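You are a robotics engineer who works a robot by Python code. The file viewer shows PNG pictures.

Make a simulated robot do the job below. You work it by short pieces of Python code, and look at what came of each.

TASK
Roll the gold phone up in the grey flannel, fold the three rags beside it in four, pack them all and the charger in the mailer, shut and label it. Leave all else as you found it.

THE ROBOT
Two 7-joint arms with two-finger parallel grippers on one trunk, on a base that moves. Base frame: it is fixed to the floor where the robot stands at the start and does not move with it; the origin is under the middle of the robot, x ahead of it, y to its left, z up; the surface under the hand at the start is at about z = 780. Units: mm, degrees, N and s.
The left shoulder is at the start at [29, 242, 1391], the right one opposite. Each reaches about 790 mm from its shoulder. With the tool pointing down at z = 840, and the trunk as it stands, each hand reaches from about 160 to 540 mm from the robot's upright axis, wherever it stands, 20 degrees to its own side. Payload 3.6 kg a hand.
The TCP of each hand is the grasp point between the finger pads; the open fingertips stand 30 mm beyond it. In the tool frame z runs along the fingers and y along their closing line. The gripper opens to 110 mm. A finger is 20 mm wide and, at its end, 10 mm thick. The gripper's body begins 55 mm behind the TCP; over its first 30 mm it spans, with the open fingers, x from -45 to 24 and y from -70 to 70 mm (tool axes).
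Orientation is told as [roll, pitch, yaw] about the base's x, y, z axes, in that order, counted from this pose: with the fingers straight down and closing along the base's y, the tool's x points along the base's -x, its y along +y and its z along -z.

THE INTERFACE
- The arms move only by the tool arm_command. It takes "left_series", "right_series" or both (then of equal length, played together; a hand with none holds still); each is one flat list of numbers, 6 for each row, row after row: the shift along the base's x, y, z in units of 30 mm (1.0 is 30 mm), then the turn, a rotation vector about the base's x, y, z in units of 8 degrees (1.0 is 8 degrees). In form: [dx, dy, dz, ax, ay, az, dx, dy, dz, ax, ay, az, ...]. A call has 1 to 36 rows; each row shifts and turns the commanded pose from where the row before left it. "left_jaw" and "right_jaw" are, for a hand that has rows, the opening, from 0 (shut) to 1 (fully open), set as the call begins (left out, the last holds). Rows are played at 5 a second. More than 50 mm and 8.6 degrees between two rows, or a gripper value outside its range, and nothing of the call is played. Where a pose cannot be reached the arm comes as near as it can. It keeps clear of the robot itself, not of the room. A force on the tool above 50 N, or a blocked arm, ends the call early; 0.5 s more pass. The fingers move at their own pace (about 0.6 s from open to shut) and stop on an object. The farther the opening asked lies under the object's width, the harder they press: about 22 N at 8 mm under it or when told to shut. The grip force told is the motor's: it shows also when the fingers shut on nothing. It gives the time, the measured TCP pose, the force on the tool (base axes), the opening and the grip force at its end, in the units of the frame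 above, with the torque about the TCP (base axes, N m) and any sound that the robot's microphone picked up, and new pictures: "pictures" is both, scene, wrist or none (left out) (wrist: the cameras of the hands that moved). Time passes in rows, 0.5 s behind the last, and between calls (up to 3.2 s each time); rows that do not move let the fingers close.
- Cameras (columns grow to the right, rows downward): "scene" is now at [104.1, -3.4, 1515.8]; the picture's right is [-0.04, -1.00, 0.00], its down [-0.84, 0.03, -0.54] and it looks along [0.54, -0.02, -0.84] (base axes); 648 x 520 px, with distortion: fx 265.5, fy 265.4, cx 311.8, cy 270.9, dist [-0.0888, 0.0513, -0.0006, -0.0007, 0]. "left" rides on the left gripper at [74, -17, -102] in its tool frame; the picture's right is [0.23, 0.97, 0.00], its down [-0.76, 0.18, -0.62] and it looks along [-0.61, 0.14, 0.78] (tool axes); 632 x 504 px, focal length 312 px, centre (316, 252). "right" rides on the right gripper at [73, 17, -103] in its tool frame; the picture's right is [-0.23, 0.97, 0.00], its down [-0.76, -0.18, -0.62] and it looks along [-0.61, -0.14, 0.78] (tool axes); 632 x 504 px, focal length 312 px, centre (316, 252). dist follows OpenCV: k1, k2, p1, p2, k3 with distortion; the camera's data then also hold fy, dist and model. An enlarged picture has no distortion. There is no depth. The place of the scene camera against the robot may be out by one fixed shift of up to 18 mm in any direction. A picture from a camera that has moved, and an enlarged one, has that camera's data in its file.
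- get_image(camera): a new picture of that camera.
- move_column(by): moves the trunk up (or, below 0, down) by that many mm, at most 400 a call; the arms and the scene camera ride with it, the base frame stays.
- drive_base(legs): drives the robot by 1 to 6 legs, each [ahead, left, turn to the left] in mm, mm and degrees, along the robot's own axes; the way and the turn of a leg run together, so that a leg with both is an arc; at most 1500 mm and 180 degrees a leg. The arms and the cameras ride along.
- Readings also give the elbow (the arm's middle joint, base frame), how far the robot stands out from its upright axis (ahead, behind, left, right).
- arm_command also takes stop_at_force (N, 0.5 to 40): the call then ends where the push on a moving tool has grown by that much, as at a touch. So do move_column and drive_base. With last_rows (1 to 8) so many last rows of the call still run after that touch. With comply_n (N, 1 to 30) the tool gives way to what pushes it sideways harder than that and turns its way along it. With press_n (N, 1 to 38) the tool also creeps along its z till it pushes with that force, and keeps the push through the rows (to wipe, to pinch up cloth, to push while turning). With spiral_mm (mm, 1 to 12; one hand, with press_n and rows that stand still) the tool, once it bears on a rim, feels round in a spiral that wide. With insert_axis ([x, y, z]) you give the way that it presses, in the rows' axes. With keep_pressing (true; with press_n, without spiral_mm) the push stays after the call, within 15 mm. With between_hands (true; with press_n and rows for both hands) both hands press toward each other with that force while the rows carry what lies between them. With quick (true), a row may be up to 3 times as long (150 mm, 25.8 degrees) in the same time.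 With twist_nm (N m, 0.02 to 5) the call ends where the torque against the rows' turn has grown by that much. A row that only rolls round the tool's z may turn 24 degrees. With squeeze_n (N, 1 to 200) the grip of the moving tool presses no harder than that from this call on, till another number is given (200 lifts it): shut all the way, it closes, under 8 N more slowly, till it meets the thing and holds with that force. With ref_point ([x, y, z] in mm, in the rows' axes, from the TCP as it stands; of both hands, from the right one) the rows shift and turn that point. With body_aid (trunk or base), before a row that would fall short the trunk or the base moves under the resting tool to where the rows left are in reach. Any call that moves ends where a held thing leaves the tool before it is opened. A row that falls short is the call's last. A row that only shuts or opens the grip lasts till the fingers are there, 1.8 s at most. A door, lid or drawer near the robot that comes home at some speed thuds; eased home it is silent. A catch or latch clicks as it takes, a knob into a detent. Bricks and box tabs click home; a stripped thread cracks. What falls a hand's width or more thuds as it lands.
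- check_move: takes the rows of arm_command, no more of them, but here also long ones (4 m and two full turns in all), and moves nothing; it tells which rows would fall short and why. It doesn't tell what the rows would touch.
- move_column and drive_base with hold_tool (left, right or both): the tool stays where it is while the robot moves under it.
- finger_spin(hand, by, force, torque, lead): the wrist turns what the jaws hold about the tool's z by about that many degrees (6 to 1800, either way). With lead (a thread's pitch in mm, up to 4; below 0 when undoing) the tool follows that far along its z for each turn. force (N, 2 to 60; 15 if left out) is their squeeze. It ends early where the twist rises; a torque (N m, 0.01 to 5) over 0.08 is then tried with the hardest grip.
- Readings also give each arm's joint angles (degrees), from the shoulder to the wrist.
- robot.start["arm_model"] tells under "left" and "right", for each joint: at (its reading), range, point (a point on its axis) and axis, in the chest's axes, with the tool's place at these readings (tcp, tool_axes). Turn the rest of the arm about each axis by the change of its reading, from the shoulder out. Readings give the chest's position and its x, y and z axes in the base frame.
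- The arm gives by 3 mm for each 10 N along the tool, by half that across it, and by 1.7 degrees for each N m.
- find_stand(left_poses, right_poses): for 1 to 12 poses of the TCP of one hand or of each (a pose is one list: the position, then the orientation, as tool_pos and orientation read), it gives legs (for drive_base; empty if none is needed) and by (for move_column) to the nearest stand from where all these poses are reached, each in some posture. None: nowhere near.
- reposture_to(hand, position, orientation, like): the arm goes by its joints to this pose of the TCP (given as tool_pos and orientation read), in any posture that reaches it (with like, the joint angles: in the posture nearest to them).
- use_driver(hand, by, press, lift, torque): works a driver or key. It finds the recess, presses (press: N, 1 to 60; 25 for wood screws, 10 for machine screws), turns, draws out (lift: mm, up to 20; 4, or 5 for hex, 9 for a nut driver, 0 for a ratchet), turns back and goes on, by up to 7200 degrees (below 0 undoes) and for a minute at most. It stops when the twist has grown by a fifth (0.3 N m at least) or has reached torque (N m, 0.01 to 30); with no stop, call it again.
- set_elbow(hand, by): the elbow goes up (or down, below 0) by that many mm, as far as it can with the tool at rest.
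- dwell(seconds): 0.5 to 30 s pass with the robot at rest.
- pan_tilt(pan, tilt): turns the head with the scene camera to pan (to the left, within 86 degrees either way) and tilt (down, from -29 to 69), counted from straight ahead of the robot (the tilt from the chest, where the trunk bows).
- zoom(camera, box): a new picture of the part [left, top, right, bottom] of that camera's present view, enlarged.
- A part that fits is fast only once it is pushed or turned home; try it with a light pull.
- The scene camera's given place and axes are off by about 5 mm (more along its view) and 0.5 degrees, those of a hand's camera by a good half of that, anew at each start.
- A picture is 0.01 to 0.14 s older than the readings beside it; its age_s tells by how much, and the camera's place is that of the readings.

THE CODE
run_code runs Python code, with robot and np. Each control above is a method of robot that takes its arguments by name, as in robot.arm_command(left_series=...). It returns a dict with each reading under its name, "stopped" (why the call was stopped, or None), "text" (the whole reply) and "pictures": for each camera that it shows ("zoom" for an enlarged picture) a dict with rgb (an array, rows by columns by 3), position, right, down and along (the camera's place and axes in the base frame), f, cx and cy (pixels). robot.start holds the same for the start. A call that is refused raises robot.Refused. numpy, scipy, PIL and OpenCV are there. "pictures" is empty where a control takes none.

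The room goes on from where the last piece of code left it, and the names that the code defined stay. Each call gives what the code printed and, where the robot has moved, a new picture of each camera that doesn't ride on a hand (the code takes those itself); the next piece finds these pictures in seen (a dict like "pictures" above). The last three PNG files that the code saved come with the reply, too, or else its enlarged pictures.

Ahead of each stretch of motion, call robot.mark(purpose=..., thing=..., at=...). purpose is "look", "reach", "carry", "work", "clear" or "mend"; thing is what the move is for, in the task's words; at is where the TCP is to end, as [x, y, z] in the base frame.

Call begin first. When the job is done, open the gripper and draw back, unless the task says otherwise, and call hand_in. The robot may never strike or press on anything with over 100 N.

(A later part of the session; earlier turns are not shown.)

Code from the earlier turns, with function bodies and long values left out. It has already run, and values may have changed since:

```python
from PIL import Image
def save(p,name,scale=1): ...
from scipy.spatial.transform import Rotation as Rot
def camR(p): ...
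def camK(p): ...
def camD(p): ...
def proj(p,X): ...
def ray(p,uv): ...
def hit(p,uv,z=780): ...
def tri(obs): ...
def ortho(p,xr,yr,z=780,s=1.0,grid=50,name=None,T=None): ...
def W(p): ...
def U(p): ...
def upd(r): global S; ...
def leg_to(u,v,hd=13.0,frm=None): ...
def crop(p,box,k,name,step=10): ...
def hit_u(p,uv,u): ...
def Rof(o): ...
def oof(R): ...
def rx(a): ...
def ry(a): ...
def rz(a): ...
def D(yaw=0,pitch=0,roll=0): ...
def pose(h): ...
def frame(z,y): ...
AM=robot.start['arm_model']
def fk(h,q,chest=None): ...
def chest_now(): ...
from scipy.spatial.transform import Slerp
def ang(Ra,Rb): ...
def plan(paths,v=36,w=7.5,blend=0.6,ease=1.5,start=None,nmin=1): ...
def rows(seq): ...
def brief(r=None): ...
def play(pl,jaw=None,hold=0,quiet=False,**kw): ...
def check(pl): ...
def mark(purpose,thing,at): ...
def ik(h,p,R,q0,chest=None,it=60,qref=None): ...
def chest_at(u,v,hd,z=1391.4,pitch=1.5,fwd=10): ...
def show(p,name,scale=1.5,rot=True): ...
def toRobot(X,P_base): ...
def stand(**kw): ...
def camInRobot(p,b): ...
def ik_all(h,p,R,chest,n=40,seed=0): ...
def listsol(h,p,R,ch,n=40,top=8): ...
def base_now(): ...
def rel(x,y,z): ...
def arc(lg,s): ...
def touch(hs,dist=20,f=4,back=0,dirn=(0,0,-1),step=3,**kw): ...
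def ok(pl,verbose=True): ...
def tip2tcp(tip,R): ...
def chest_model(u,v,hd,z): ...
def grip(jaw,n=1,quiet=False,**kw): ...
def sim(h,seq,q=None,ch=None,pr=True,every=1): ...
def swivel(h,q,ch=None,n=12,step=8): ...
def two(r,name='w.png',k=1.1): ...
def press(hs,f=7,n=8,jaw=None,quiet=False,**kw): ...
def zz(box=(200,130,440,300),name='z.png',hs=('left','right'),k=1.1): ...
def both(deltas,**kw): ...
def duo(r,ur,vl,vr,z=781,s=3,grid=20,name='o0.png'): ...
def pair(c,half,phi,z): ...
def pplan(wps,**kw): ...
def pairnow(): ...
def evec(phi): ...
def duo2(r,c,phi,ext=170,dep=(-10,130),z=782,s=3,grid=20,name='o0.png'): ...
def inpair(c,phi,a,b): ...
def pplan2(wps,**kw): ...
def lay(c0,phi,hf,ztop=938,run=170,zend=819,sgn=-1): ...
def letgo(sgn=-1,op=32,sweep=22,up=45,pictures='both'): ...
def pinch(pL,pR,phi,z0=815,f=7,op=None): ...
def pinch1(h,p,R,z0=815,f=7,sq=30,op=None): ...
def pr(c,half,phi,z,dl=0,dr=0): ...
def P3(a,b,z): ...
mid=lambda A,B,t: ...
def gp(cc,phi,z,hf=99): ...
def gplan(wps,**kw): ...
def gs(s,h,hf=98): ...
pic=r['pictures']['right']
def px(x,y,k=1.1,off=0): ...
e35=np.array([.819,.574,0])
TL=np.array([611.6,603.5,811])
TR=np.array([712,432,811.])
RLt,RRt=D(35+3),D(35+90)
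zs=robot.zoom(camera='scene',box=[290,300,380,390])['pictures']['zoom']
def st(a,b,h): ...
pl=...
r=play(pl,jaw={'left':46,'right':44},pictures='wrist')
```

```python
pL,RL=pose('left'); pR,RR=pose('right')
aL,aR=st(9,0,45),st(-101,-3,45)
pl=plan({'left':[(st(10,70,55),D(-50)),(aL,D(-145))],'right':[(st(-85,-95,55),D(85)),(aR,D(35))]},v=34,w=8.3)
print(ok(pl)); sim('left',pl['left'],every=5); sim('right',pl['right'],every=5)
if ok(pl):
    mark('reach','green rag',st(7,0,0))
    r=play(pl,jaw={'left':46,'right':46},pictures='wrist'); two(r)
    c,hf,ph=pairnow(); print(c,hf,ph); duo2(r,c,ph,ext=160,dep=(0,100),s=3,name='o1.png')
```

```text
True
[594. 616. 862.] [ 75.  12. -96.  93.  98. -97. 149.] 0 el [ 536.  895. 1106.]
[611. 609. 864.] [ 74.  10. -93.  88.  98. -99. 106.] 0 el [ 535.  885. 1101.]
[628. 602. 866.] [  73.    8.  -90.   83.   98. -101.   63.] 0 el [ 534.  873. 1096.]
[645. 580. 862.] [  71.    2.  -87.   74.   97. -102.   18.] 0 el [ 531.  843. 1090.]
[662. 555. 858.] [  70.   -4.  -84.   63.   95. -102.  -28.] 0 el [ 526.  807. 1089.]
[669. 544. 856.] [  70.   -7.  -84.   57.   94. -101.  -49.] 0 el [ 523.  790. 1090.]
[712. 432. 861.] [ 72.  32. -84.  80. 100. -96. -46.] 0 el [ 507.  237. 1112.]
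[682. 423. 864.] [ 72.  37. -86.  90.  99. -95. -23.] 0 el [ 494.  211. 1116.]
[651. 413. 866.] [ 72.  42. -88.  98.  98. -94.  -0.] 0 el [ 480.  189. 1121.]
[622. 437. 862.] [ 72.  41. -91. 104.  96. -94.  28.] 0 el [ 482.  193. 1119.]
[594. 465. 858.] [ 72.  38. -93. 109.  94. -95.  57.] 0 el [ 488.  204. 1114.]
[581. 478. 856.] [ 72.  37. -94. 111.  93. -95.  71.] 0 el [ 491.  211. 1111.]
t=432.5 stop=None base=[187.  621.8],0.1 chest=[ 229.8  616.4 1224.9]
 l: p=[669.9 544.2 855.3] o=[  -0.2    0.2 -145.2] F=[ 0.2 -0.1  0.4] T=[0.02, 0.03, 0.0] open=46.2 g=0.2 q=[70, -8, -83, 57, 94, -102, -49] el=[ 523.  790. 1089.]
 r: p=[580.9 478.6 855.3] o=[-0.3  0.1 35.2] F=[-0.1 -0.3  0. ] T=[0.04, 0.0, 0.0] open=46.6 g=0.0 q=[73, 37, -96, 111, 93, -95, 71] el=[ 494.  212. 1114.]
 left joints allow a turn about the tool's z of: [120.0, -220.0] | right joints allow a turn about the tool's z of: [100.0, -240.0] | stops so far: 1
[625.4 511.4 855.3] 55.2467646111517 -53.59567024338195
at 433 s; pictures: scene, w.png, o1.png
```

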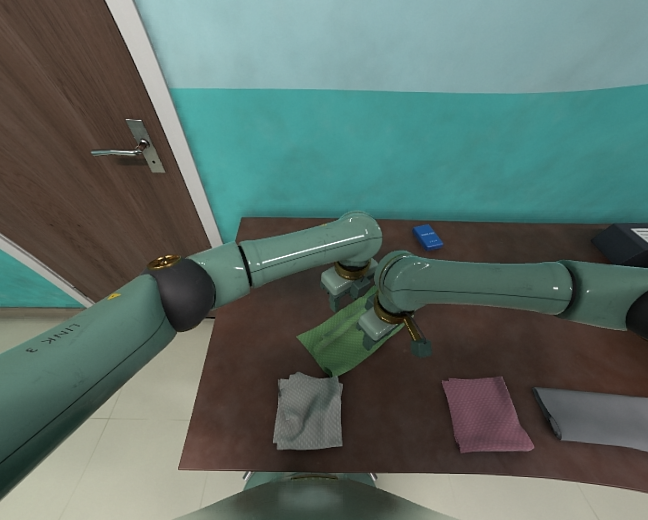

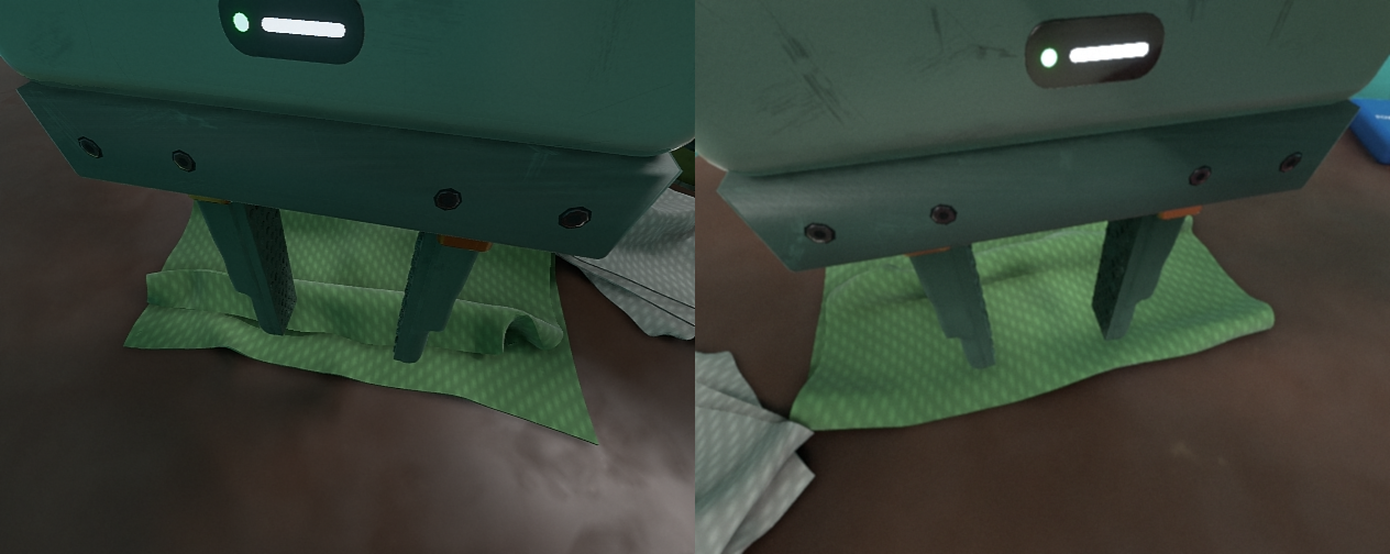

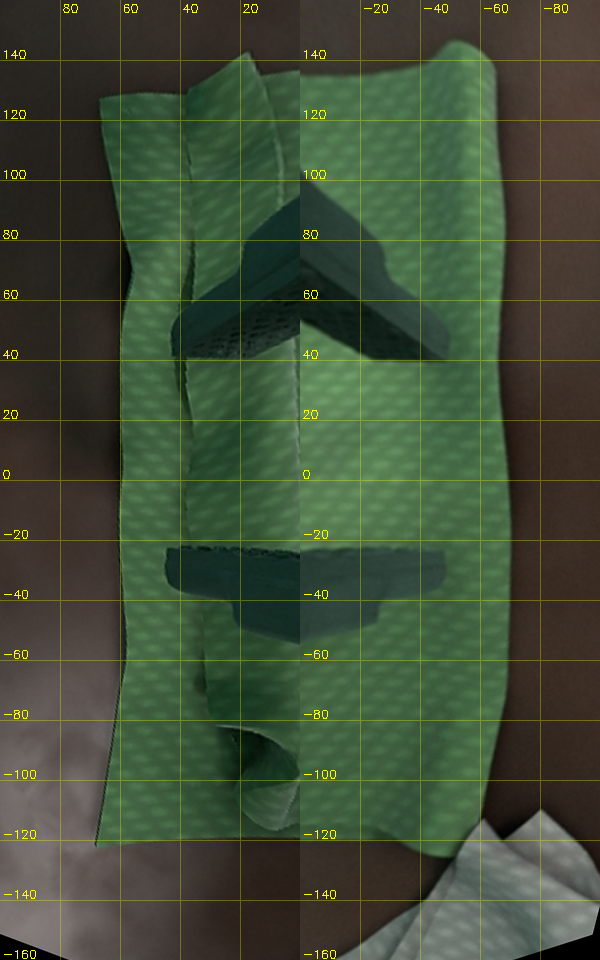

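```python
pLx=inpair(c,ph,4,52); pRx=inpair(c,ph,7,-55)
pl=plan({'left':[([*pLx,814.5],D(ph-90))],'right':[([*pRx,816],D(ph+90))]},v=20); assert ok(pl)
play(pl,quiet=True); press(['left','right'],8,4,quiet=True)
r=press(['left','right'],8,3,jaw=0,squeeze_n=22,pictures='wrist'); two(r); zz((210,50,430,240))
```

```text
t=440.6 stop=None base=[187.  621.8],0.1 chest=[ 228.6  616.3 1225.1]
 l: p=[669.5 537.9 810.5] o=[   0.1   -0.2 -143.8] F=[-1.   0.2  8. ] T=[0.05, 0.05, 0.01] open=2.6 g=16.0 q=[66, -12, -84, 47, 88, -94, -56] el=[ 508.  767. 1073.]
 r: p=[585.3 473.4 813. ] o=[ 0.3 -0.2 36. ] F=[ 0.8 -0.9  8.2] T=[-0.0, -0.05, 0.0] open=5.9 g=6.4 q=[68, 36, -96, 105, 87, -89, 64] el=[ 485.  215. 1091.]
 left_mean force: [-0.63, -0.17, 8.6] | right_mean force: [1.08, -0.55, 8.13] | left joints allow a turn about the tool's z of: [110.0, -230.0] | right joints allow a turn about the tool's z of: [110.0, -230.0] | stops so far: 1
at 441 s; pictures: scene, w.png, z.png
```

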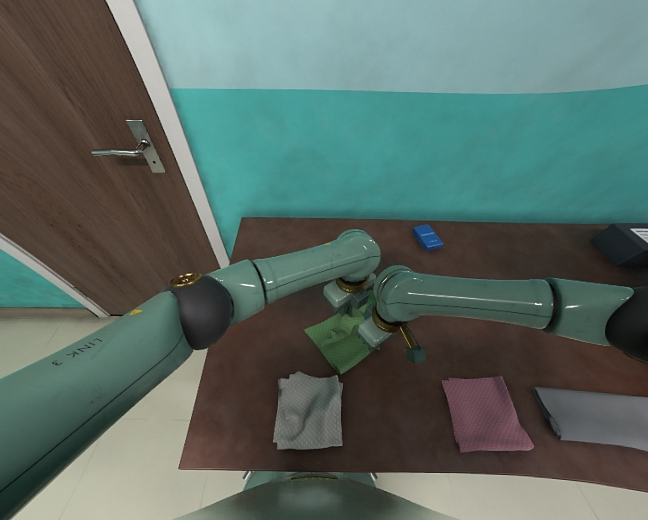

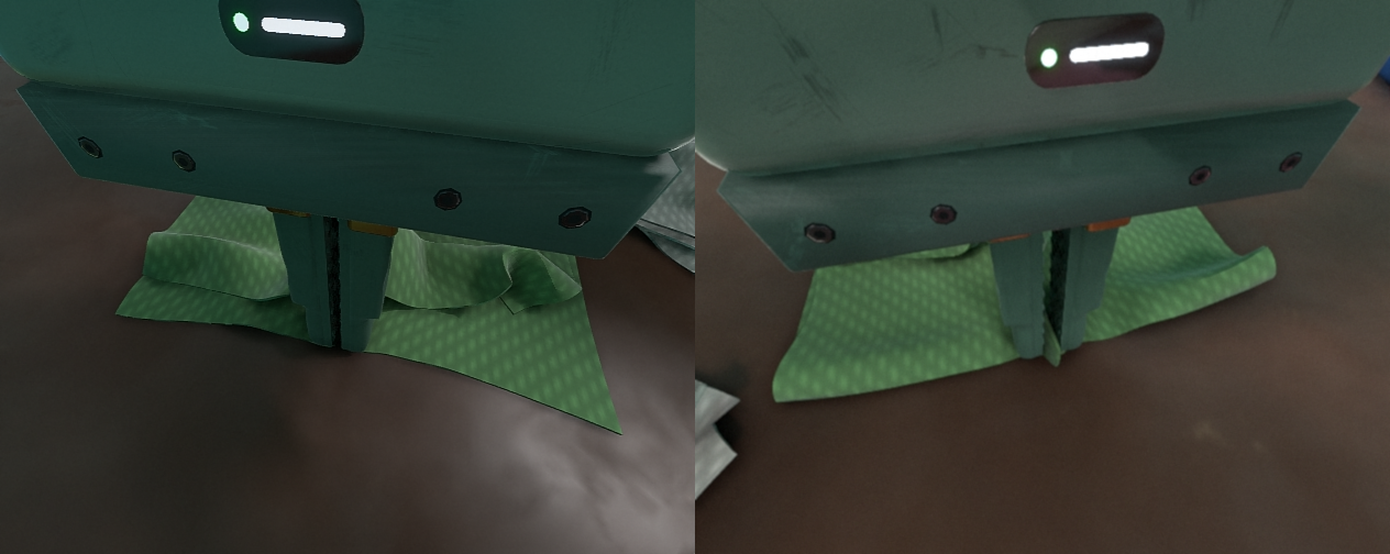

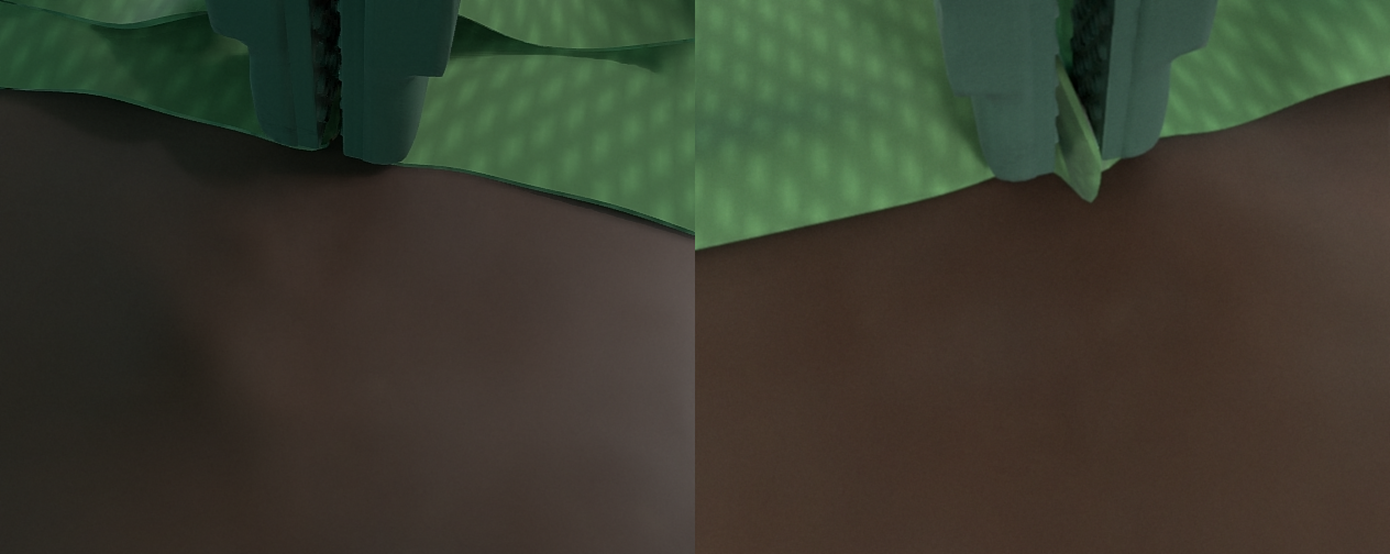

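```python
grip({'left':0,'right':0},n=2,quiet=True)
pL,RL=pose('left'); pR,RR=pose('right')
pl=plan({'left':[(pL*[1,1,0]+[0,0,940],RL)],'right':[(pR*[1,1,0]+[0,0,943],RR)]},v=20)
if ok(pl):
    mark('work','green rag',pR*[1,1,0]+[0,0,943])
    r=play(pl,jaw={'left':0,'right':0},pictures='wrist'); two(r)
    zs=robot.zoom(camera='scene',box=[290,270,410,380])['pictures']['zoom']; Image.fromarray(zs['rgb'].astype(np.uint8)).resize((1000,800)).save('z2.png')
```

```text
t=443.1 stop=None base=[187.  621.8],0.1 chest=[ 229.8  616.3 1225. ]
 l: p=[669.3 538.7 936.5] o=[  -0.1   -0.3 -143.5] F=[ 0.6 -0.2  0. ] T=[0.04, 0.06, 0.0] open=2.6 g=16.0 q=[77, -6, -80, 65, 105, -113, -38] el=[ 540.  798. 1125.]
 r: p=[585.5 473.5 940. ] o=[ 0.   0.  36.1] F=[ 0.  -0.3 -0.1] T=[0.04, 0.02, 0.0] open=4.4 g=3.0 q=[84, 40, -94, 118, 108, -101, 74] el=[ 502.  198. 1167.]
 left joints allow a turn about the tool's z of: [130.0, -240.0] | right joints allow a turn about the tool's z of: [100.0, -270.0] | stops so far: 1
at 444 s; pictures: scene, w.png, z2.png
```

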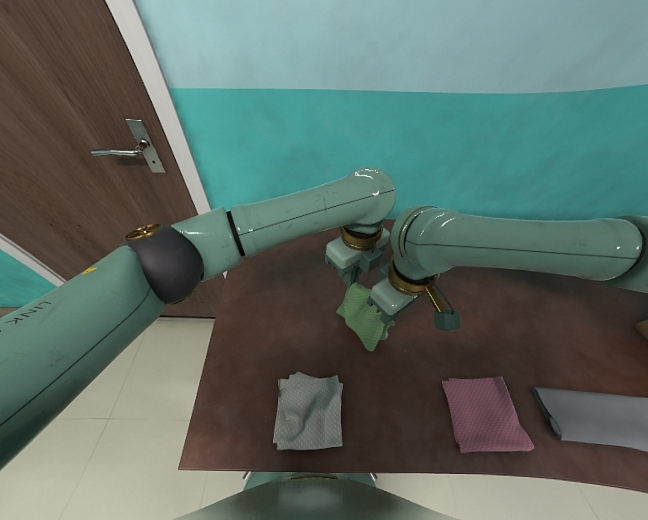

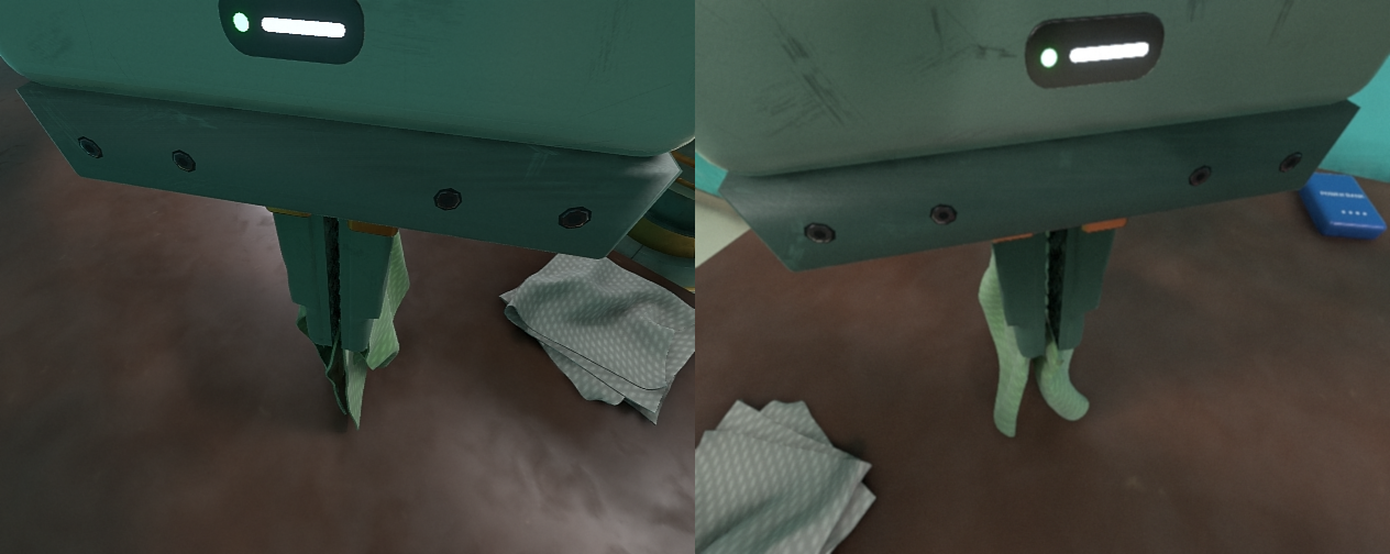

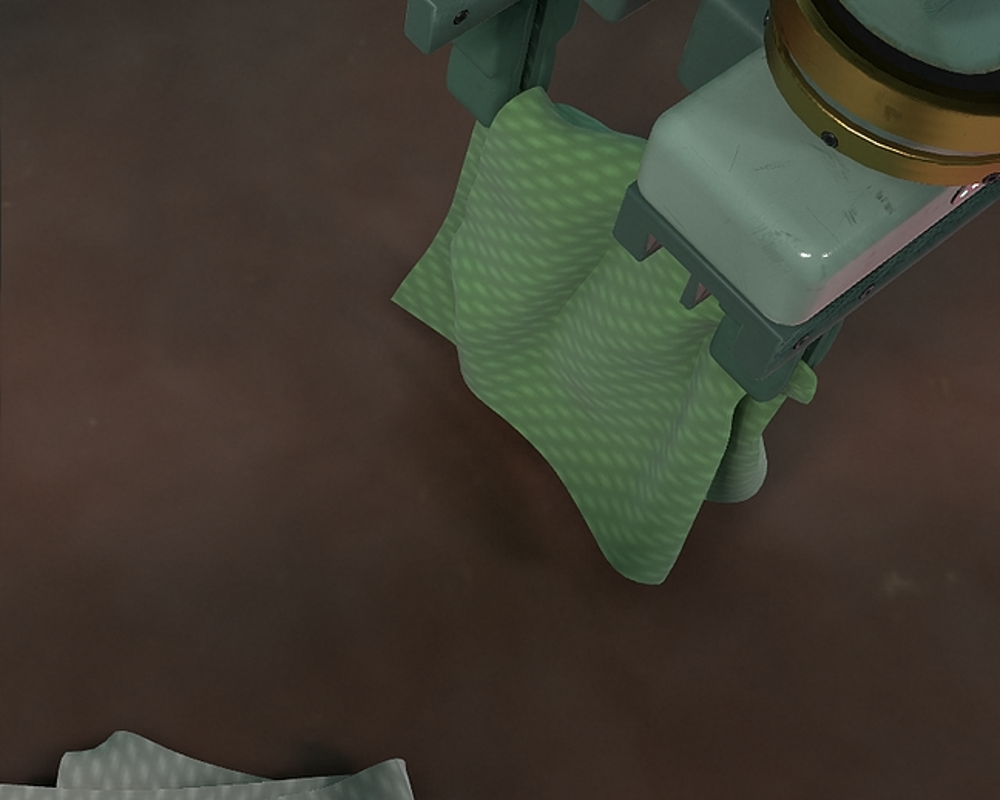

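```python
print(r['text'][-900:])
def CL(h,tilt): return D(-90 if h=='left' else 90,-tilt)
for bu in (-20,-100,-160,-220):
  for tilt in (55,70):
    out=[]
    for h,v in (('left',622),('right',447)):
        ch=chest_model(bu,535,0,1225)
        q=np.array({'left':[70,30,-90,100,95,-95,0],'right':[70,30,-90,100,95,-95,0]}[h],float)
        Rc=CL(h,tilt); p=tip2tcp([337,v,783],Rc); p0=np.array([bu+400,v,860.]); R0_=CL(h,0)
        sl=Slerp([0,1],Rot.from_matrix([R0_,Rc]))
        for t in np.linspace(0,1,12): q,e_,a_,P=ik(h,p0+(p-p0)*t,sl(t).as_matrix(),q,ch)
        out.append((q.round().astype(int).tolist(),round(e_),(P[3]-[bu,535,0]).round().tolist(),(P[5]-[bu,535,0]).round().tolist()))
    print(bu,tilt,out)
print(AM['left']['range'])
```

```text
torque: [0.03, 0.07, 0.0]
left_opening: 2.6
left_finger_force: 16.0
left_joint angles: [77.0, -6.0, -79.5, 65.2, 104.6, -113.3, -37.6]
left_elbow: [346.9, 899.0, 1125.0]
right_tool_pos: [464.0, 593.1, 940.0]
right_orientation: [0.0, 0.0, 49.1]
right_contact_force: [0.1, -0.3, -0.1]
right_wrist_torque: [0.03, 0.03, 0.0]
right_opening: 4.4
right_finger_force: 3.0
right_joint angles: [84.5, 39.7, -93.9, 117.6, 107.7, -101.3, 74.3]
right_elbow: [445.0, 306.0, 1167.1]
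left joints allow a turn about the tool's z of: [130.0, -240.0]
right joints allow a turn about the tool's z of: [100.0, -270.0]
trunk travel left (down, up): [-339.0, 425.0]
robot x, y, heading: [42.3, 647.9, 13.1]
stands out: [560.0, 320.0, 300.0, 480.0]
chest position: [85.3, 652.2, 1225.0]
chest axes: [[0.9673, 0.2258, -0.1158], [-0.2273, 0.9738, 0.0001], [0.1128, 0.0262, 0.9933]]
head pan, tilt: [-0.1, 52.0]
stops so far: 1
-20 55 [([49, 26, -115, 116, 19, -120, 62], 0, [249.0, 352.0, 999.0], [177.0, 87.0, 909.0]), ([49, 26, -115, 116, 18, -119, 62], 0, [248.0, -354.0, 999.0], [177.0, -88.0, 909.0])]
-20 70 [([44, 23, -118, 106, 5, -126, 70], 0, [229.0, 339.0, 978.0], [150.0, 87.0, 858.0]), ([44, 23, -118, 107, 4, -126, 70], 0, [228.0, -340.0, 978.0], [150.0, -88.0, 858.0])]
-100 55 [([54, 26, -109, 108, 17, -103, 51], 0, [270.0, 354.0, 1020.0], [257.0, 87.0, 909.0]), ([54, 26, -109, 108, 17, -103, 50], 0, [269.0, -355.0, 1020.0], [257.0, -88.0, 909.0])]
-100 70 [([50, 23, -113, 100, 2, -109, 61], 0, [255.0, 339.0, 998.0], [230.0, 87.0, 858.0]), ([50, 23, -113, 100, 1, -109, 61], 0, [254.0, -340.0, 998.0], [230.0, -88.0, 858.0])]
-160 55 [([57, 25, -104, 99, 16, -91, 43], 0, [282.0, 348.0, 1030.0], [317.0, 87.0, 909.0]), ([57, 25, -104, 99, 16, -91, 42], 0, [282.0, -349.0, 1030.0], [317.0, -88.0, 909.0])]
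-160 70 [([53, 22, -109, 92, -1, -97, 55], 0, [269.0, 333.0, 1009.0], [290.0, 87.0, 858.0]), ([53, 22, -109, 92, -1, -97, 55], 0, [269.0, -334.0, 1009.0], [290.0, -88.0, 858.0])]
-220 55 [([59, 22, -100, 88, 15, -79, 35], 0, [294.0, 333.0, 1037.0], [377.0, 87.0, 909.0]), ([59, 22, -100, 88, 15, -79, 34], 0, [294.0, -334.0, 1037.0], [377.0, -88.0, 909.0])]
-220 70 [([55, 20, -105, 82, -3, -84, 50], 0, [282.0, 320.0, 1016.0], [350.0, 87.0, 858.0]), ([55, 20, -105, 82, -3, -84, 50], 0, [281.0, -321.0, 1016.0], [350.0, -88.0, 858.0])]
[[-66.0, 170.0], [-23.0, 147.0], [-147.0, 147.0], [2.0, 144.0], [-164.0, 164.0], [-164.0, 164.0], [-172.0, 172.0]]
at 444 s; pictures: none, as the robot has not moved
```

```python
c,hf,ph=pairnow(); print(c,hf,ph)
pl=pplan2([((717,559),53.3,0,950)],v=24,w=6)
assert ok(pl)
mark('carry','green rag',(470,394,950))
r=play(pl,jaw={'left':0,'right':0},squeeze_n=200)
r=upd(robot.drive_base(legs=[leg_to(-60,510)])); brief(r)
rr={'pictures':{h:robot.get_image(camera=h)['pictures'][h] for h in('left','right')}}; two(rr)
duo(rr,(280,560),(480,720),(180,420),z=780,s=2)
```

```text
[627.4 506.1 938.2] 53.10075329032535 -52.11479458622515
t=446.9 stop=None base=[187.  621.8],0.1 chest=[ 229.9  616.3 1225. ]
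 l: p=[716.8 611.8 950.3] o=[  0.3   0.1 -90. ] F=[ 0.5 -0.2  0.2] T=[0.04, 0.06, -0.03] open=2.2 g=15.7 q=[82, 4, -82, 66, 109, -110, 7] el=[ 552.  851. 1146.]
 r: p=[717.6 504.7 949.2] o=[ 0.4 -0.1 90.3] F=[ 0.2 -0.4  0.1] T=[0.05, 0.04, 0.0] open=4.1 g=2.3 q=[82, 24, -83, 81, 112, -108, 2] el=[ 539.  278. 1152.]
 left joints allow a turn about the tool's z of: [180.0, -150.0] | right joints allow a turn about the tool's z of: [200.0, -180.0] | stops so far: 1
t=449.2 stop=None base=[-60.6 508.8],0.4 chest=[ -14.5  505.5 1224.9]
 l: p=[473.2 505.  950.8] o=[  0.4   0.1 -89.6] F=[ 0.5 -0.2  0.1] T=[0.04, 0.08, -0.03] open=2.2 g=16.0 q=[82, 4, -82, 66, 109, -110, 7] el=[ 307.  743. 1146.]
 r: p=[474.  397.9 949.8] o=[ 0.3 -0.1 90.7] F=[-0.3 -0.3  0.1] T=[0.04, -0.01, 0.01] open=4.1 g=2.7 q=[82, 24, -83, 82, 112, -108, 2] el=[ 298.  169. 1152.]
 stops so far: 1
at 449 s; pictures: scene, w.png, o0.png
```

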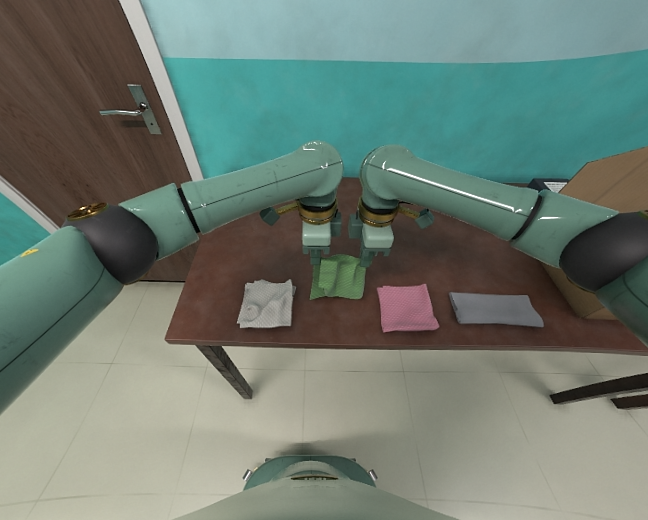

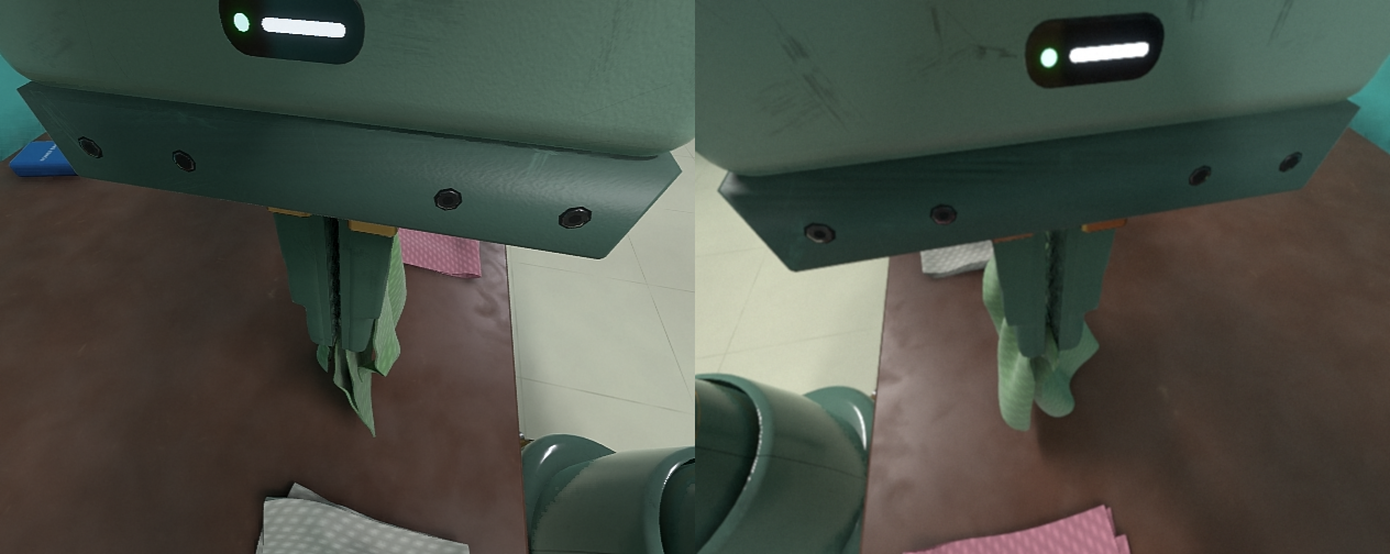

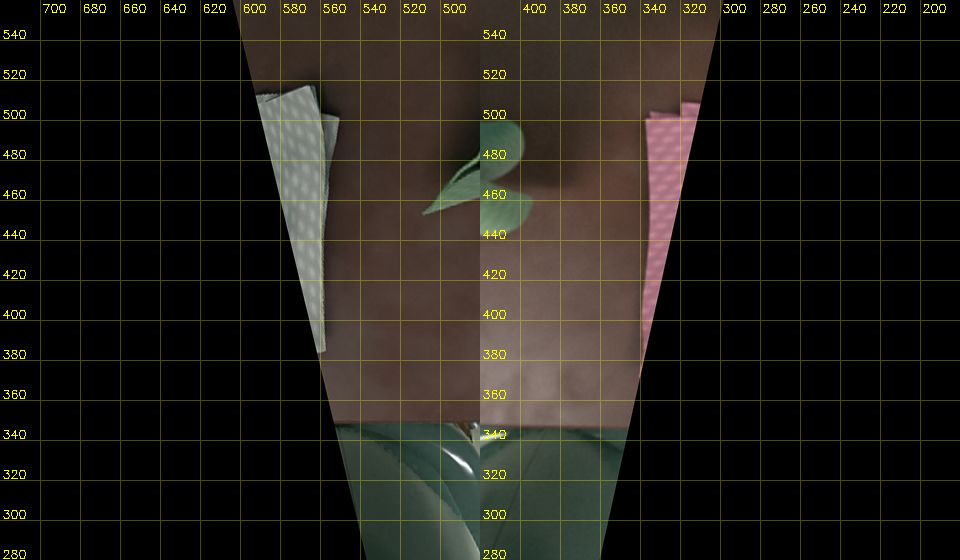

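```python
c,hf,ph=pairnow()
c0=np.array([492,450.]); e=np.array([-1,0.])
pl=pplan2([(c0,hf,0,940),(c0+e*14,hf,0,919),(c0+e*56,hf,0,902),(c0+e*88,hf,0,881),(c0+e*153,hf,0,820)],v=20,blend=0.4)
assert ok(pl)
mark('work','green rag',pl['right'][-1][0])
r=play(pl,jaw={'left':0,'right':0},pictures='wrist'); two(r)
zs=robot.zoom(camera='scene',box=[225,265,455,365])['pictures']['zoom']; Image.fromarray(zs['rgb'].astype(np.uint8)).resize((1296,1040)).save('z2.png')
```

```text
t=455.0 stop=None base=[-60.1 509. ],0.4 chest=[ -13.6  506.3 1225. ]
 l: p=[340.1 504.2 819.4] o=[ -0.1   0.1 -90.2] F=[ 0.3 -0.3  0.6] T=[0.04, 0.06, -0.03] open=2.2 g=16.1 q=[66, 11, -92, 90, 90, -100, 21] el=[ 270.  780. 1061.]
 r: p=[339.8 397.2 820.1] o=[-0.1  0.  90. ] F=[ 0.  -0.8  2.1] T=[0.04, 0.02, 0.01] open=4.8 g=3.9 q=[65, 31, -91, 104, 88, -96, 16] el=[ 249.  130. 1075.]
 left joints allow a turn about the tool's z of: [190.0, -150.0] | right joints allow a turn about the tool's z of: [150.0, -180.0] | stops so far: 1
at 455 s; pictures: scene, w.png, z2.png
```

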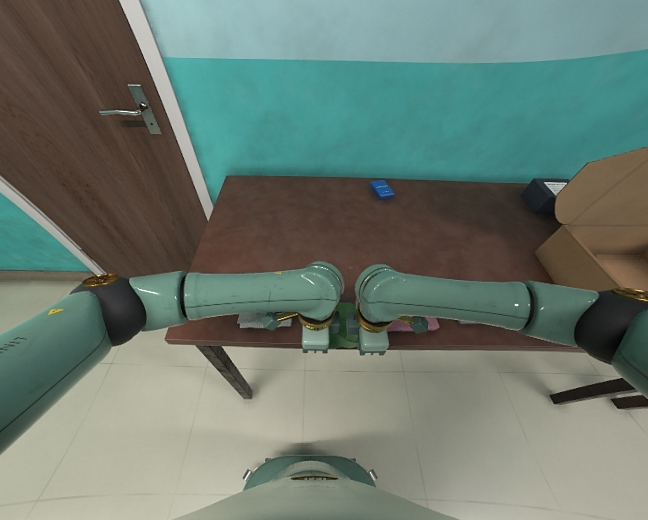

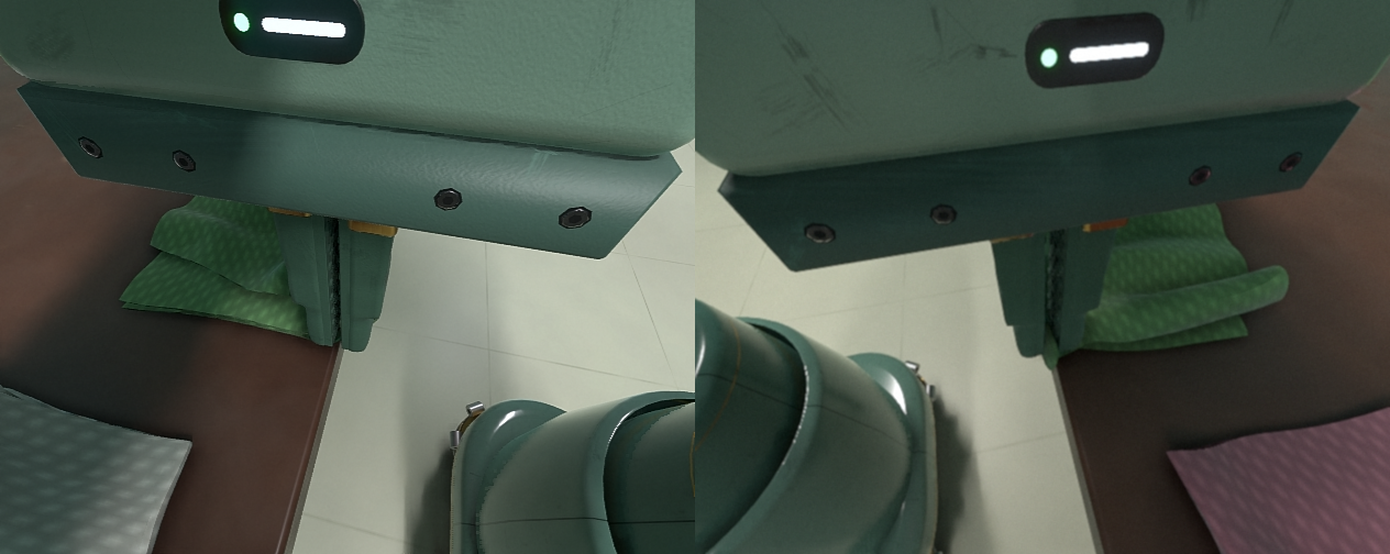

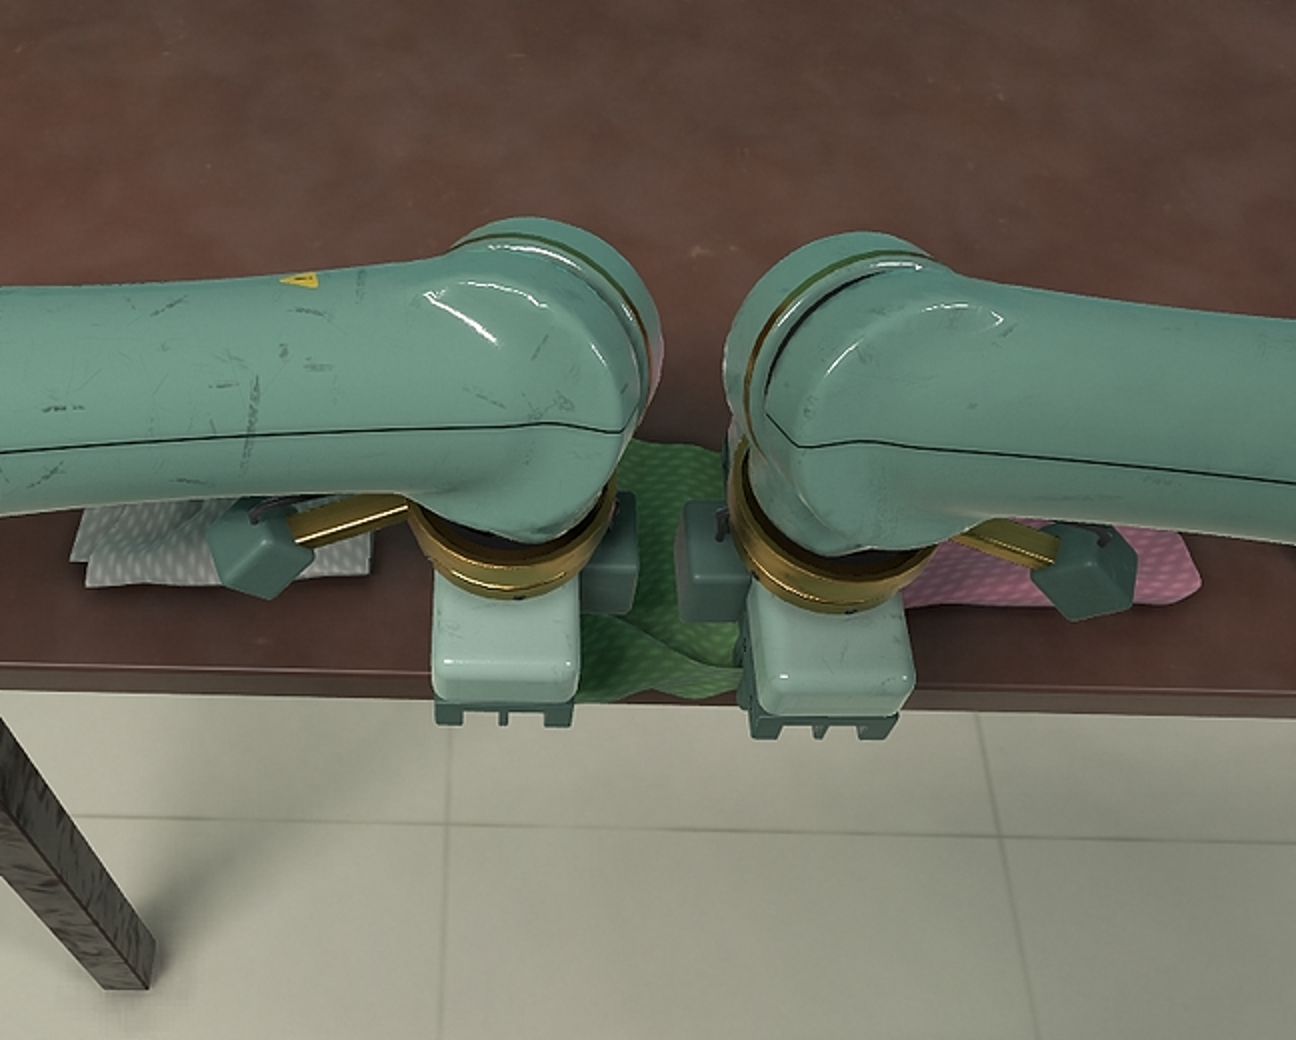

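```python
pL,RL=pose('left'); pR,RR=pose('right')
pl=plan({'left':[pL+[-14,0,2],pL+[-16,2,48],(np.array([380,580,872.]),RL),(np.array([452,620,850.]),D(-90))],
         'right':[pR+[-14,0,2],pR+[-16,-2,48],(np.array([376,320,872.]),RR),(np.array([447,272,850.]),D(90))]},v=[7,22,34,34],blend=0.4)
assert ok(pl)
mark('clear','green rag',(447,272,850))
r=play(pl,jaw={'left':40,'right':40},pictures='wrist'); two(r)
duo(r,(290,540),(370,720),(170,520),z=783,s=2)
zs=robot.zoom(camera='scene',box=[285,280,395,370])['pictures']['zoom']; Image.fromarray(zs['rgb'].astype(np.uint8)).resize((1000,800)).save('z2.png')
```

```text
t=458.1 stop=None base=[-60.1 509. ],0.5 chest=[ -13.4  506.3 1225. ]
 l: p=[451.3 620.  849.9] o=[  0.    0.1 -90.1] F=[ 0.2 -0.3  0.4] T=[0.04, 0.02, 0.0] open=40.3 g=0.1 q=[70, 22, -84, 79, 97, -98, -3] el=[ 272.  841. 1093.]
 r: p=[447.  271.6 849.8] o=[-0.1  0.  90. ] F=[ 0.1 -0.2  0.1] T=[0.02, 0.01, 0.0] open=40.0 g=0.0 q=[69, 41, -83, 87, 98, -93, -14] el=[ 237.   84. 1110.]
 left joints allow a turn about the tool's z of: [170.0, -180.0] | right joints allow a turn about the tool's z of: [190.0, -150.0] | stops so far: 1
at 458 s; pictures: scene, w.png, o0.png, z2.png
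```

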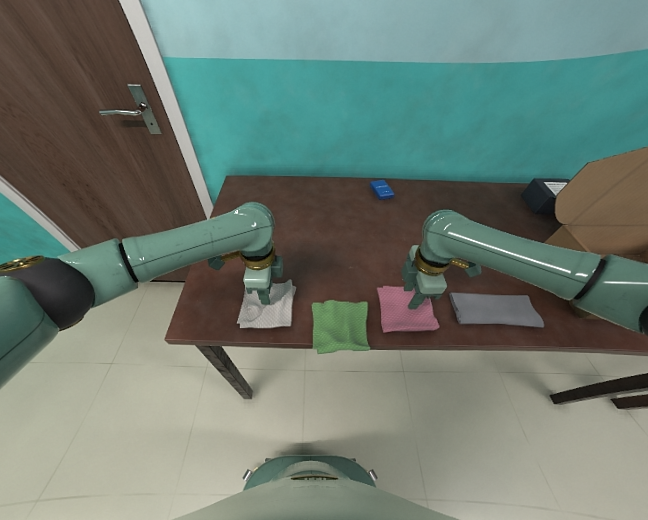

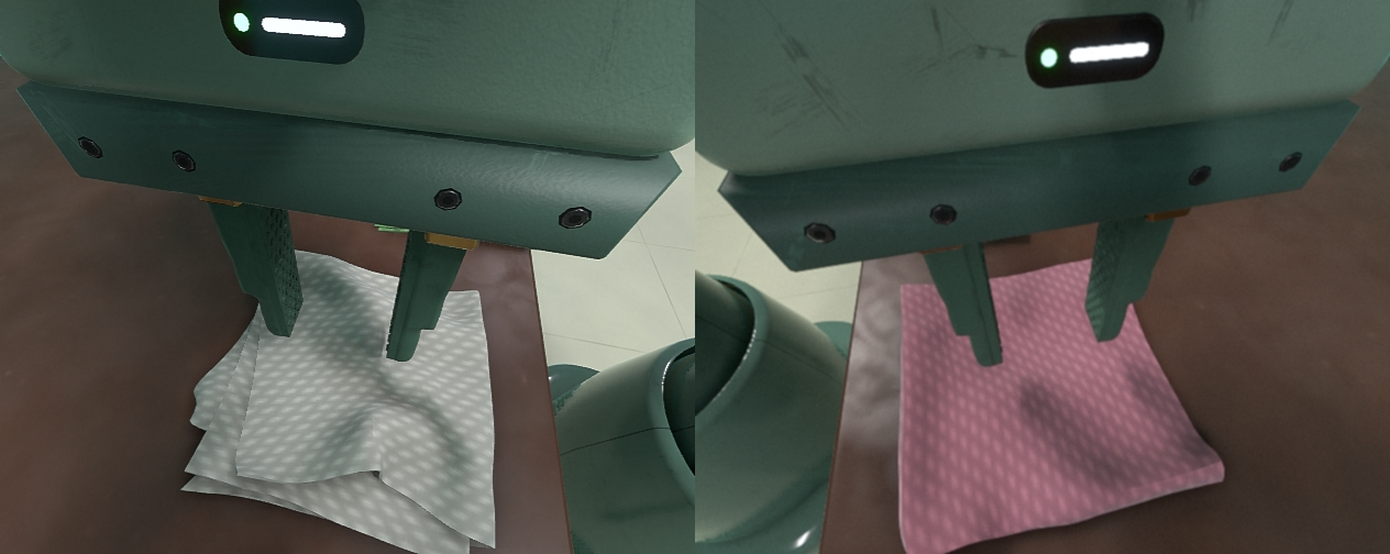

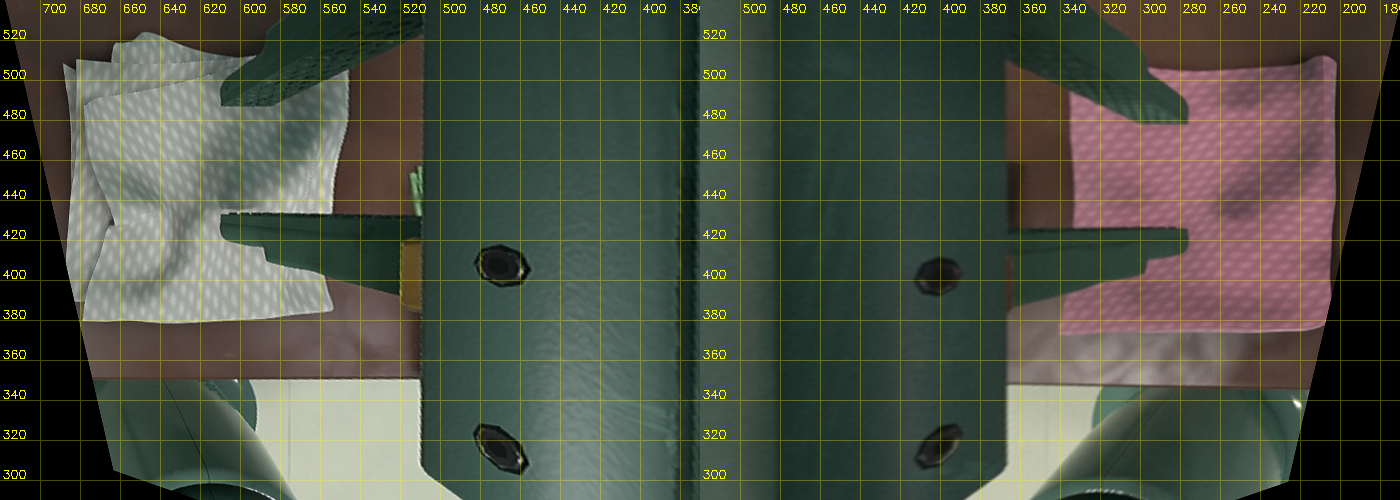

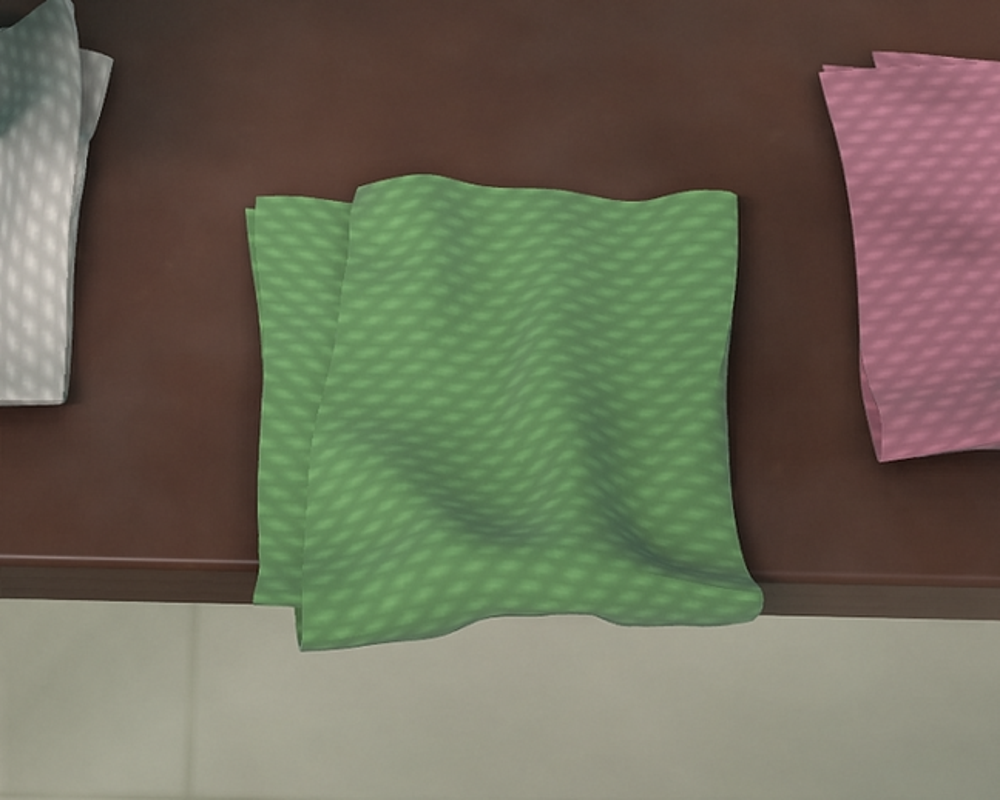

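```python
pl=plan({'left':[([454,618,817],D(-90))],'right':[([449,270,819],D(90))]},v=20); assert ok(pl)
mark('reach','white and pink rags',(449,270,815))
play(pl,quiet=True); press(['left','right'],5,4)
pL,RL=pose('left'); pR,RR=pose('right')
pl=plan({'left':[pL+[-70,0,0]],'right':[pR+[-65,0,0]]},v=14); assert ok(pl)
mark('work','white and pink rags',pR+[-65,0,0])
r=play(pl,press_n=5,pictures='wrist'); two(r)
```

```text
t=460.4 stop=None base=[-60.1 509. ],0.4 chest=[ -13.9  506.4 1225.1]
 l: p=[453.5 617.8 812.7] o=[  0.1  -0.3 -89.7] F=[ 1.1 -0.2  2.7] T=[0.07, 0.02, 0.0] open=40.3 g=0.1 q=[66, 20, -83, 73, 92, -93, -8] el=[ 268.  829. 1074.]
 r: p=[449.3 270.3 814.8] o=[-0.1  0.  90. ] F=[ 0.1 -0.7  4. ] T=[0.06, -0.04, 0.0] open=40.0 g=0.1 q=[66, 39, -83, 82, 94, -89, -19] el=[ 236.   94. 1092.]
 left_mean force: [0.92, -0.05, 1.01] | right_mean force: [0.34, -0.38, 1.68] | left joints allow a turn about the tool's z of: [160.0, -180.0] | right joints allow a turn about the tool's z of: [190.0, -150.0] | stops so far: 1
t=462.3 stop=None base=[-60.1 509. ],0.5 chest=[ -13.7  506.4 1225.1]
 l: p=[384.7 617.5 811.6] o=[  0.2  -0.4 -89.7] F=[ 2.5 -0.3  6.1] T=[0.07, 0.0, -0.01] open=40.3 g=0.0 q=[64, 27, -87, 92, 89, -95, 5] el=[ 248.  866. 1067.]
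 r: p=[384.8 269.7 814.8] o=[-0.4  0.  89.9] F=[ 2.  -0.1  5.8] T=[-0.0, -0.09, 0.0] open=40.0 g=0.0 q=[63, 47, -85, 99, 89, -89, -8] el=[ 207.   59. 1094.]
 left joints allow a turn about the tool's z of: [170.0, -160.0] | right joints allow a turn about the tool's z of: [180.0, -160.0] | stops so far: 1
at 462 s; pictures: scene, w.png
```

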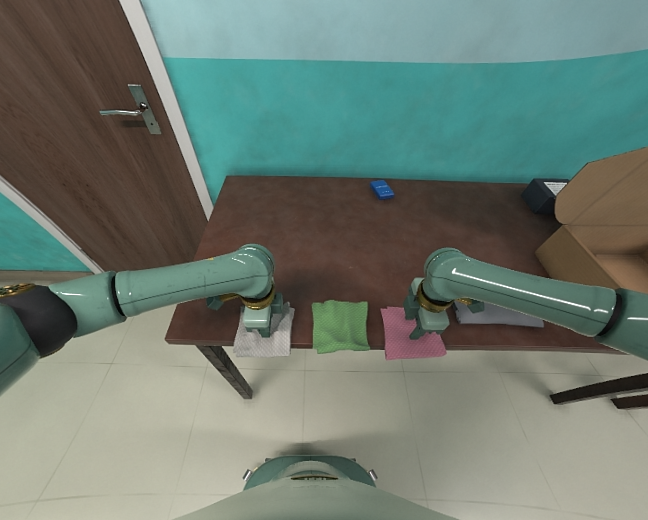

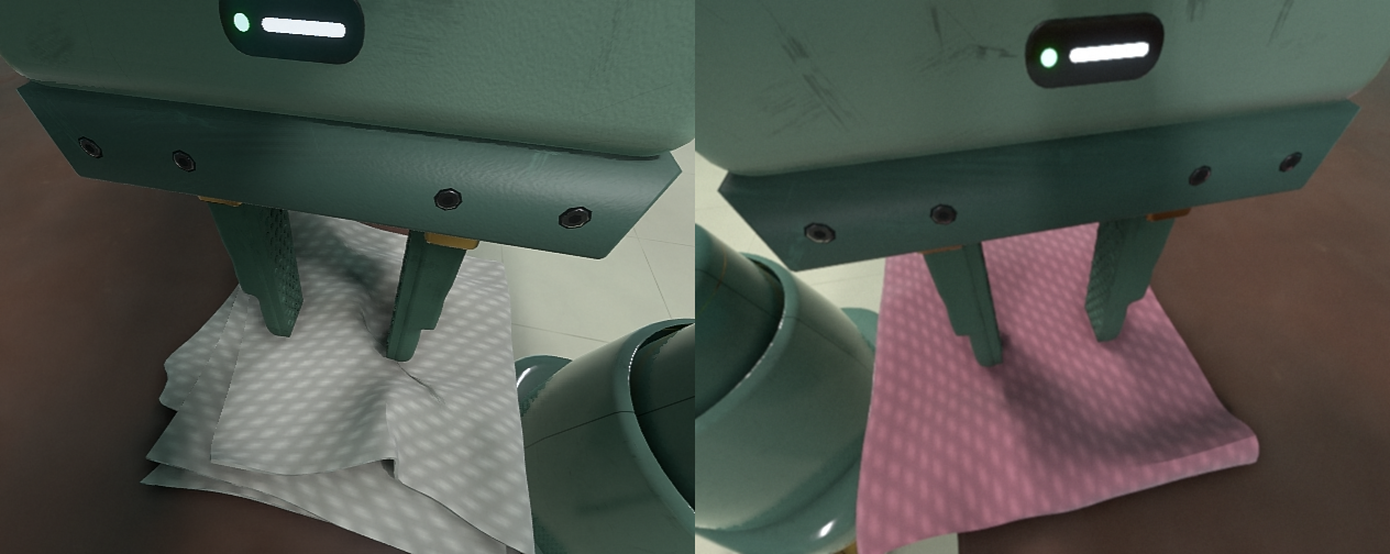

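```python
def T_(tip,R): return (tip2tcp(tip,R),R)
pl=plan({'left':[T_([378,617,812],D(-90)),T_([330,617,828],D(-90,-22)),T_([300,617,824],D(-90,-38))],
         'right':[T_([388,285,822],D(90)),T_([403,425,822],D(90)),T_([405,448,791],D(90))]},v=[22,34,20],blend=0.45)
assert ok(pl); mark('reach','green rag',(405,448,816))
play(pl,quiet=True); press(['right'],5,4,quiet=True)
pR,RR=pose('right')
pl=plan({'right':[pR+[-25,0,0]]},v=12); mark('work','green rag',pR+[-25,0,0])
r=play(pl,press_n=5,quiet=True)
pl=plan({'left':[T_([292,617,816],D(-90,-45)),T_([282,617,800],D(-90,-55)),T_([282,617,790],D(-90,-62)),T_([290,617,785],CL('left',65))],
         'right':[T_([374,448,815],D(90)),T_([325,448,828],D(90,-24)),T_([282,448,808],D(90,-50)),T_([288,448,787],CL('right',65))]},v=22,blend=0.5)
assert ok(pl); mark('reach','white and green rags',tip2tcp([341,448,786],CL('right',65)))
r=play(pl,jaw={'left':60,'right':60},pictures='wrist'); two(r)
zs=robot.zoom(camera='scene',box=[215,280,455,400])['pictures']['zoom']; Image.fromarray(zs['rgb'].astype(np.uint8)).resize((1296,1040)).save('z2.png')
```

```text
right hand would fall short: row 9, 10 (row 9: the arm would meet the robot's body; short by 15.0 mm and 7.0 degrees; another posture of the arm reaches the last pose; with body_aid the robot looks for a place from which the rows are in reach)
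Traceback (most recent call last):
  File "code152", line 11, in <module>
    assert ok(pl); mark('reach','white and green rags',tip2tcp([341,448,786],CL('right',65)))
           ~~^^^^
AssertionError
at 467 s; pictures: scene
```

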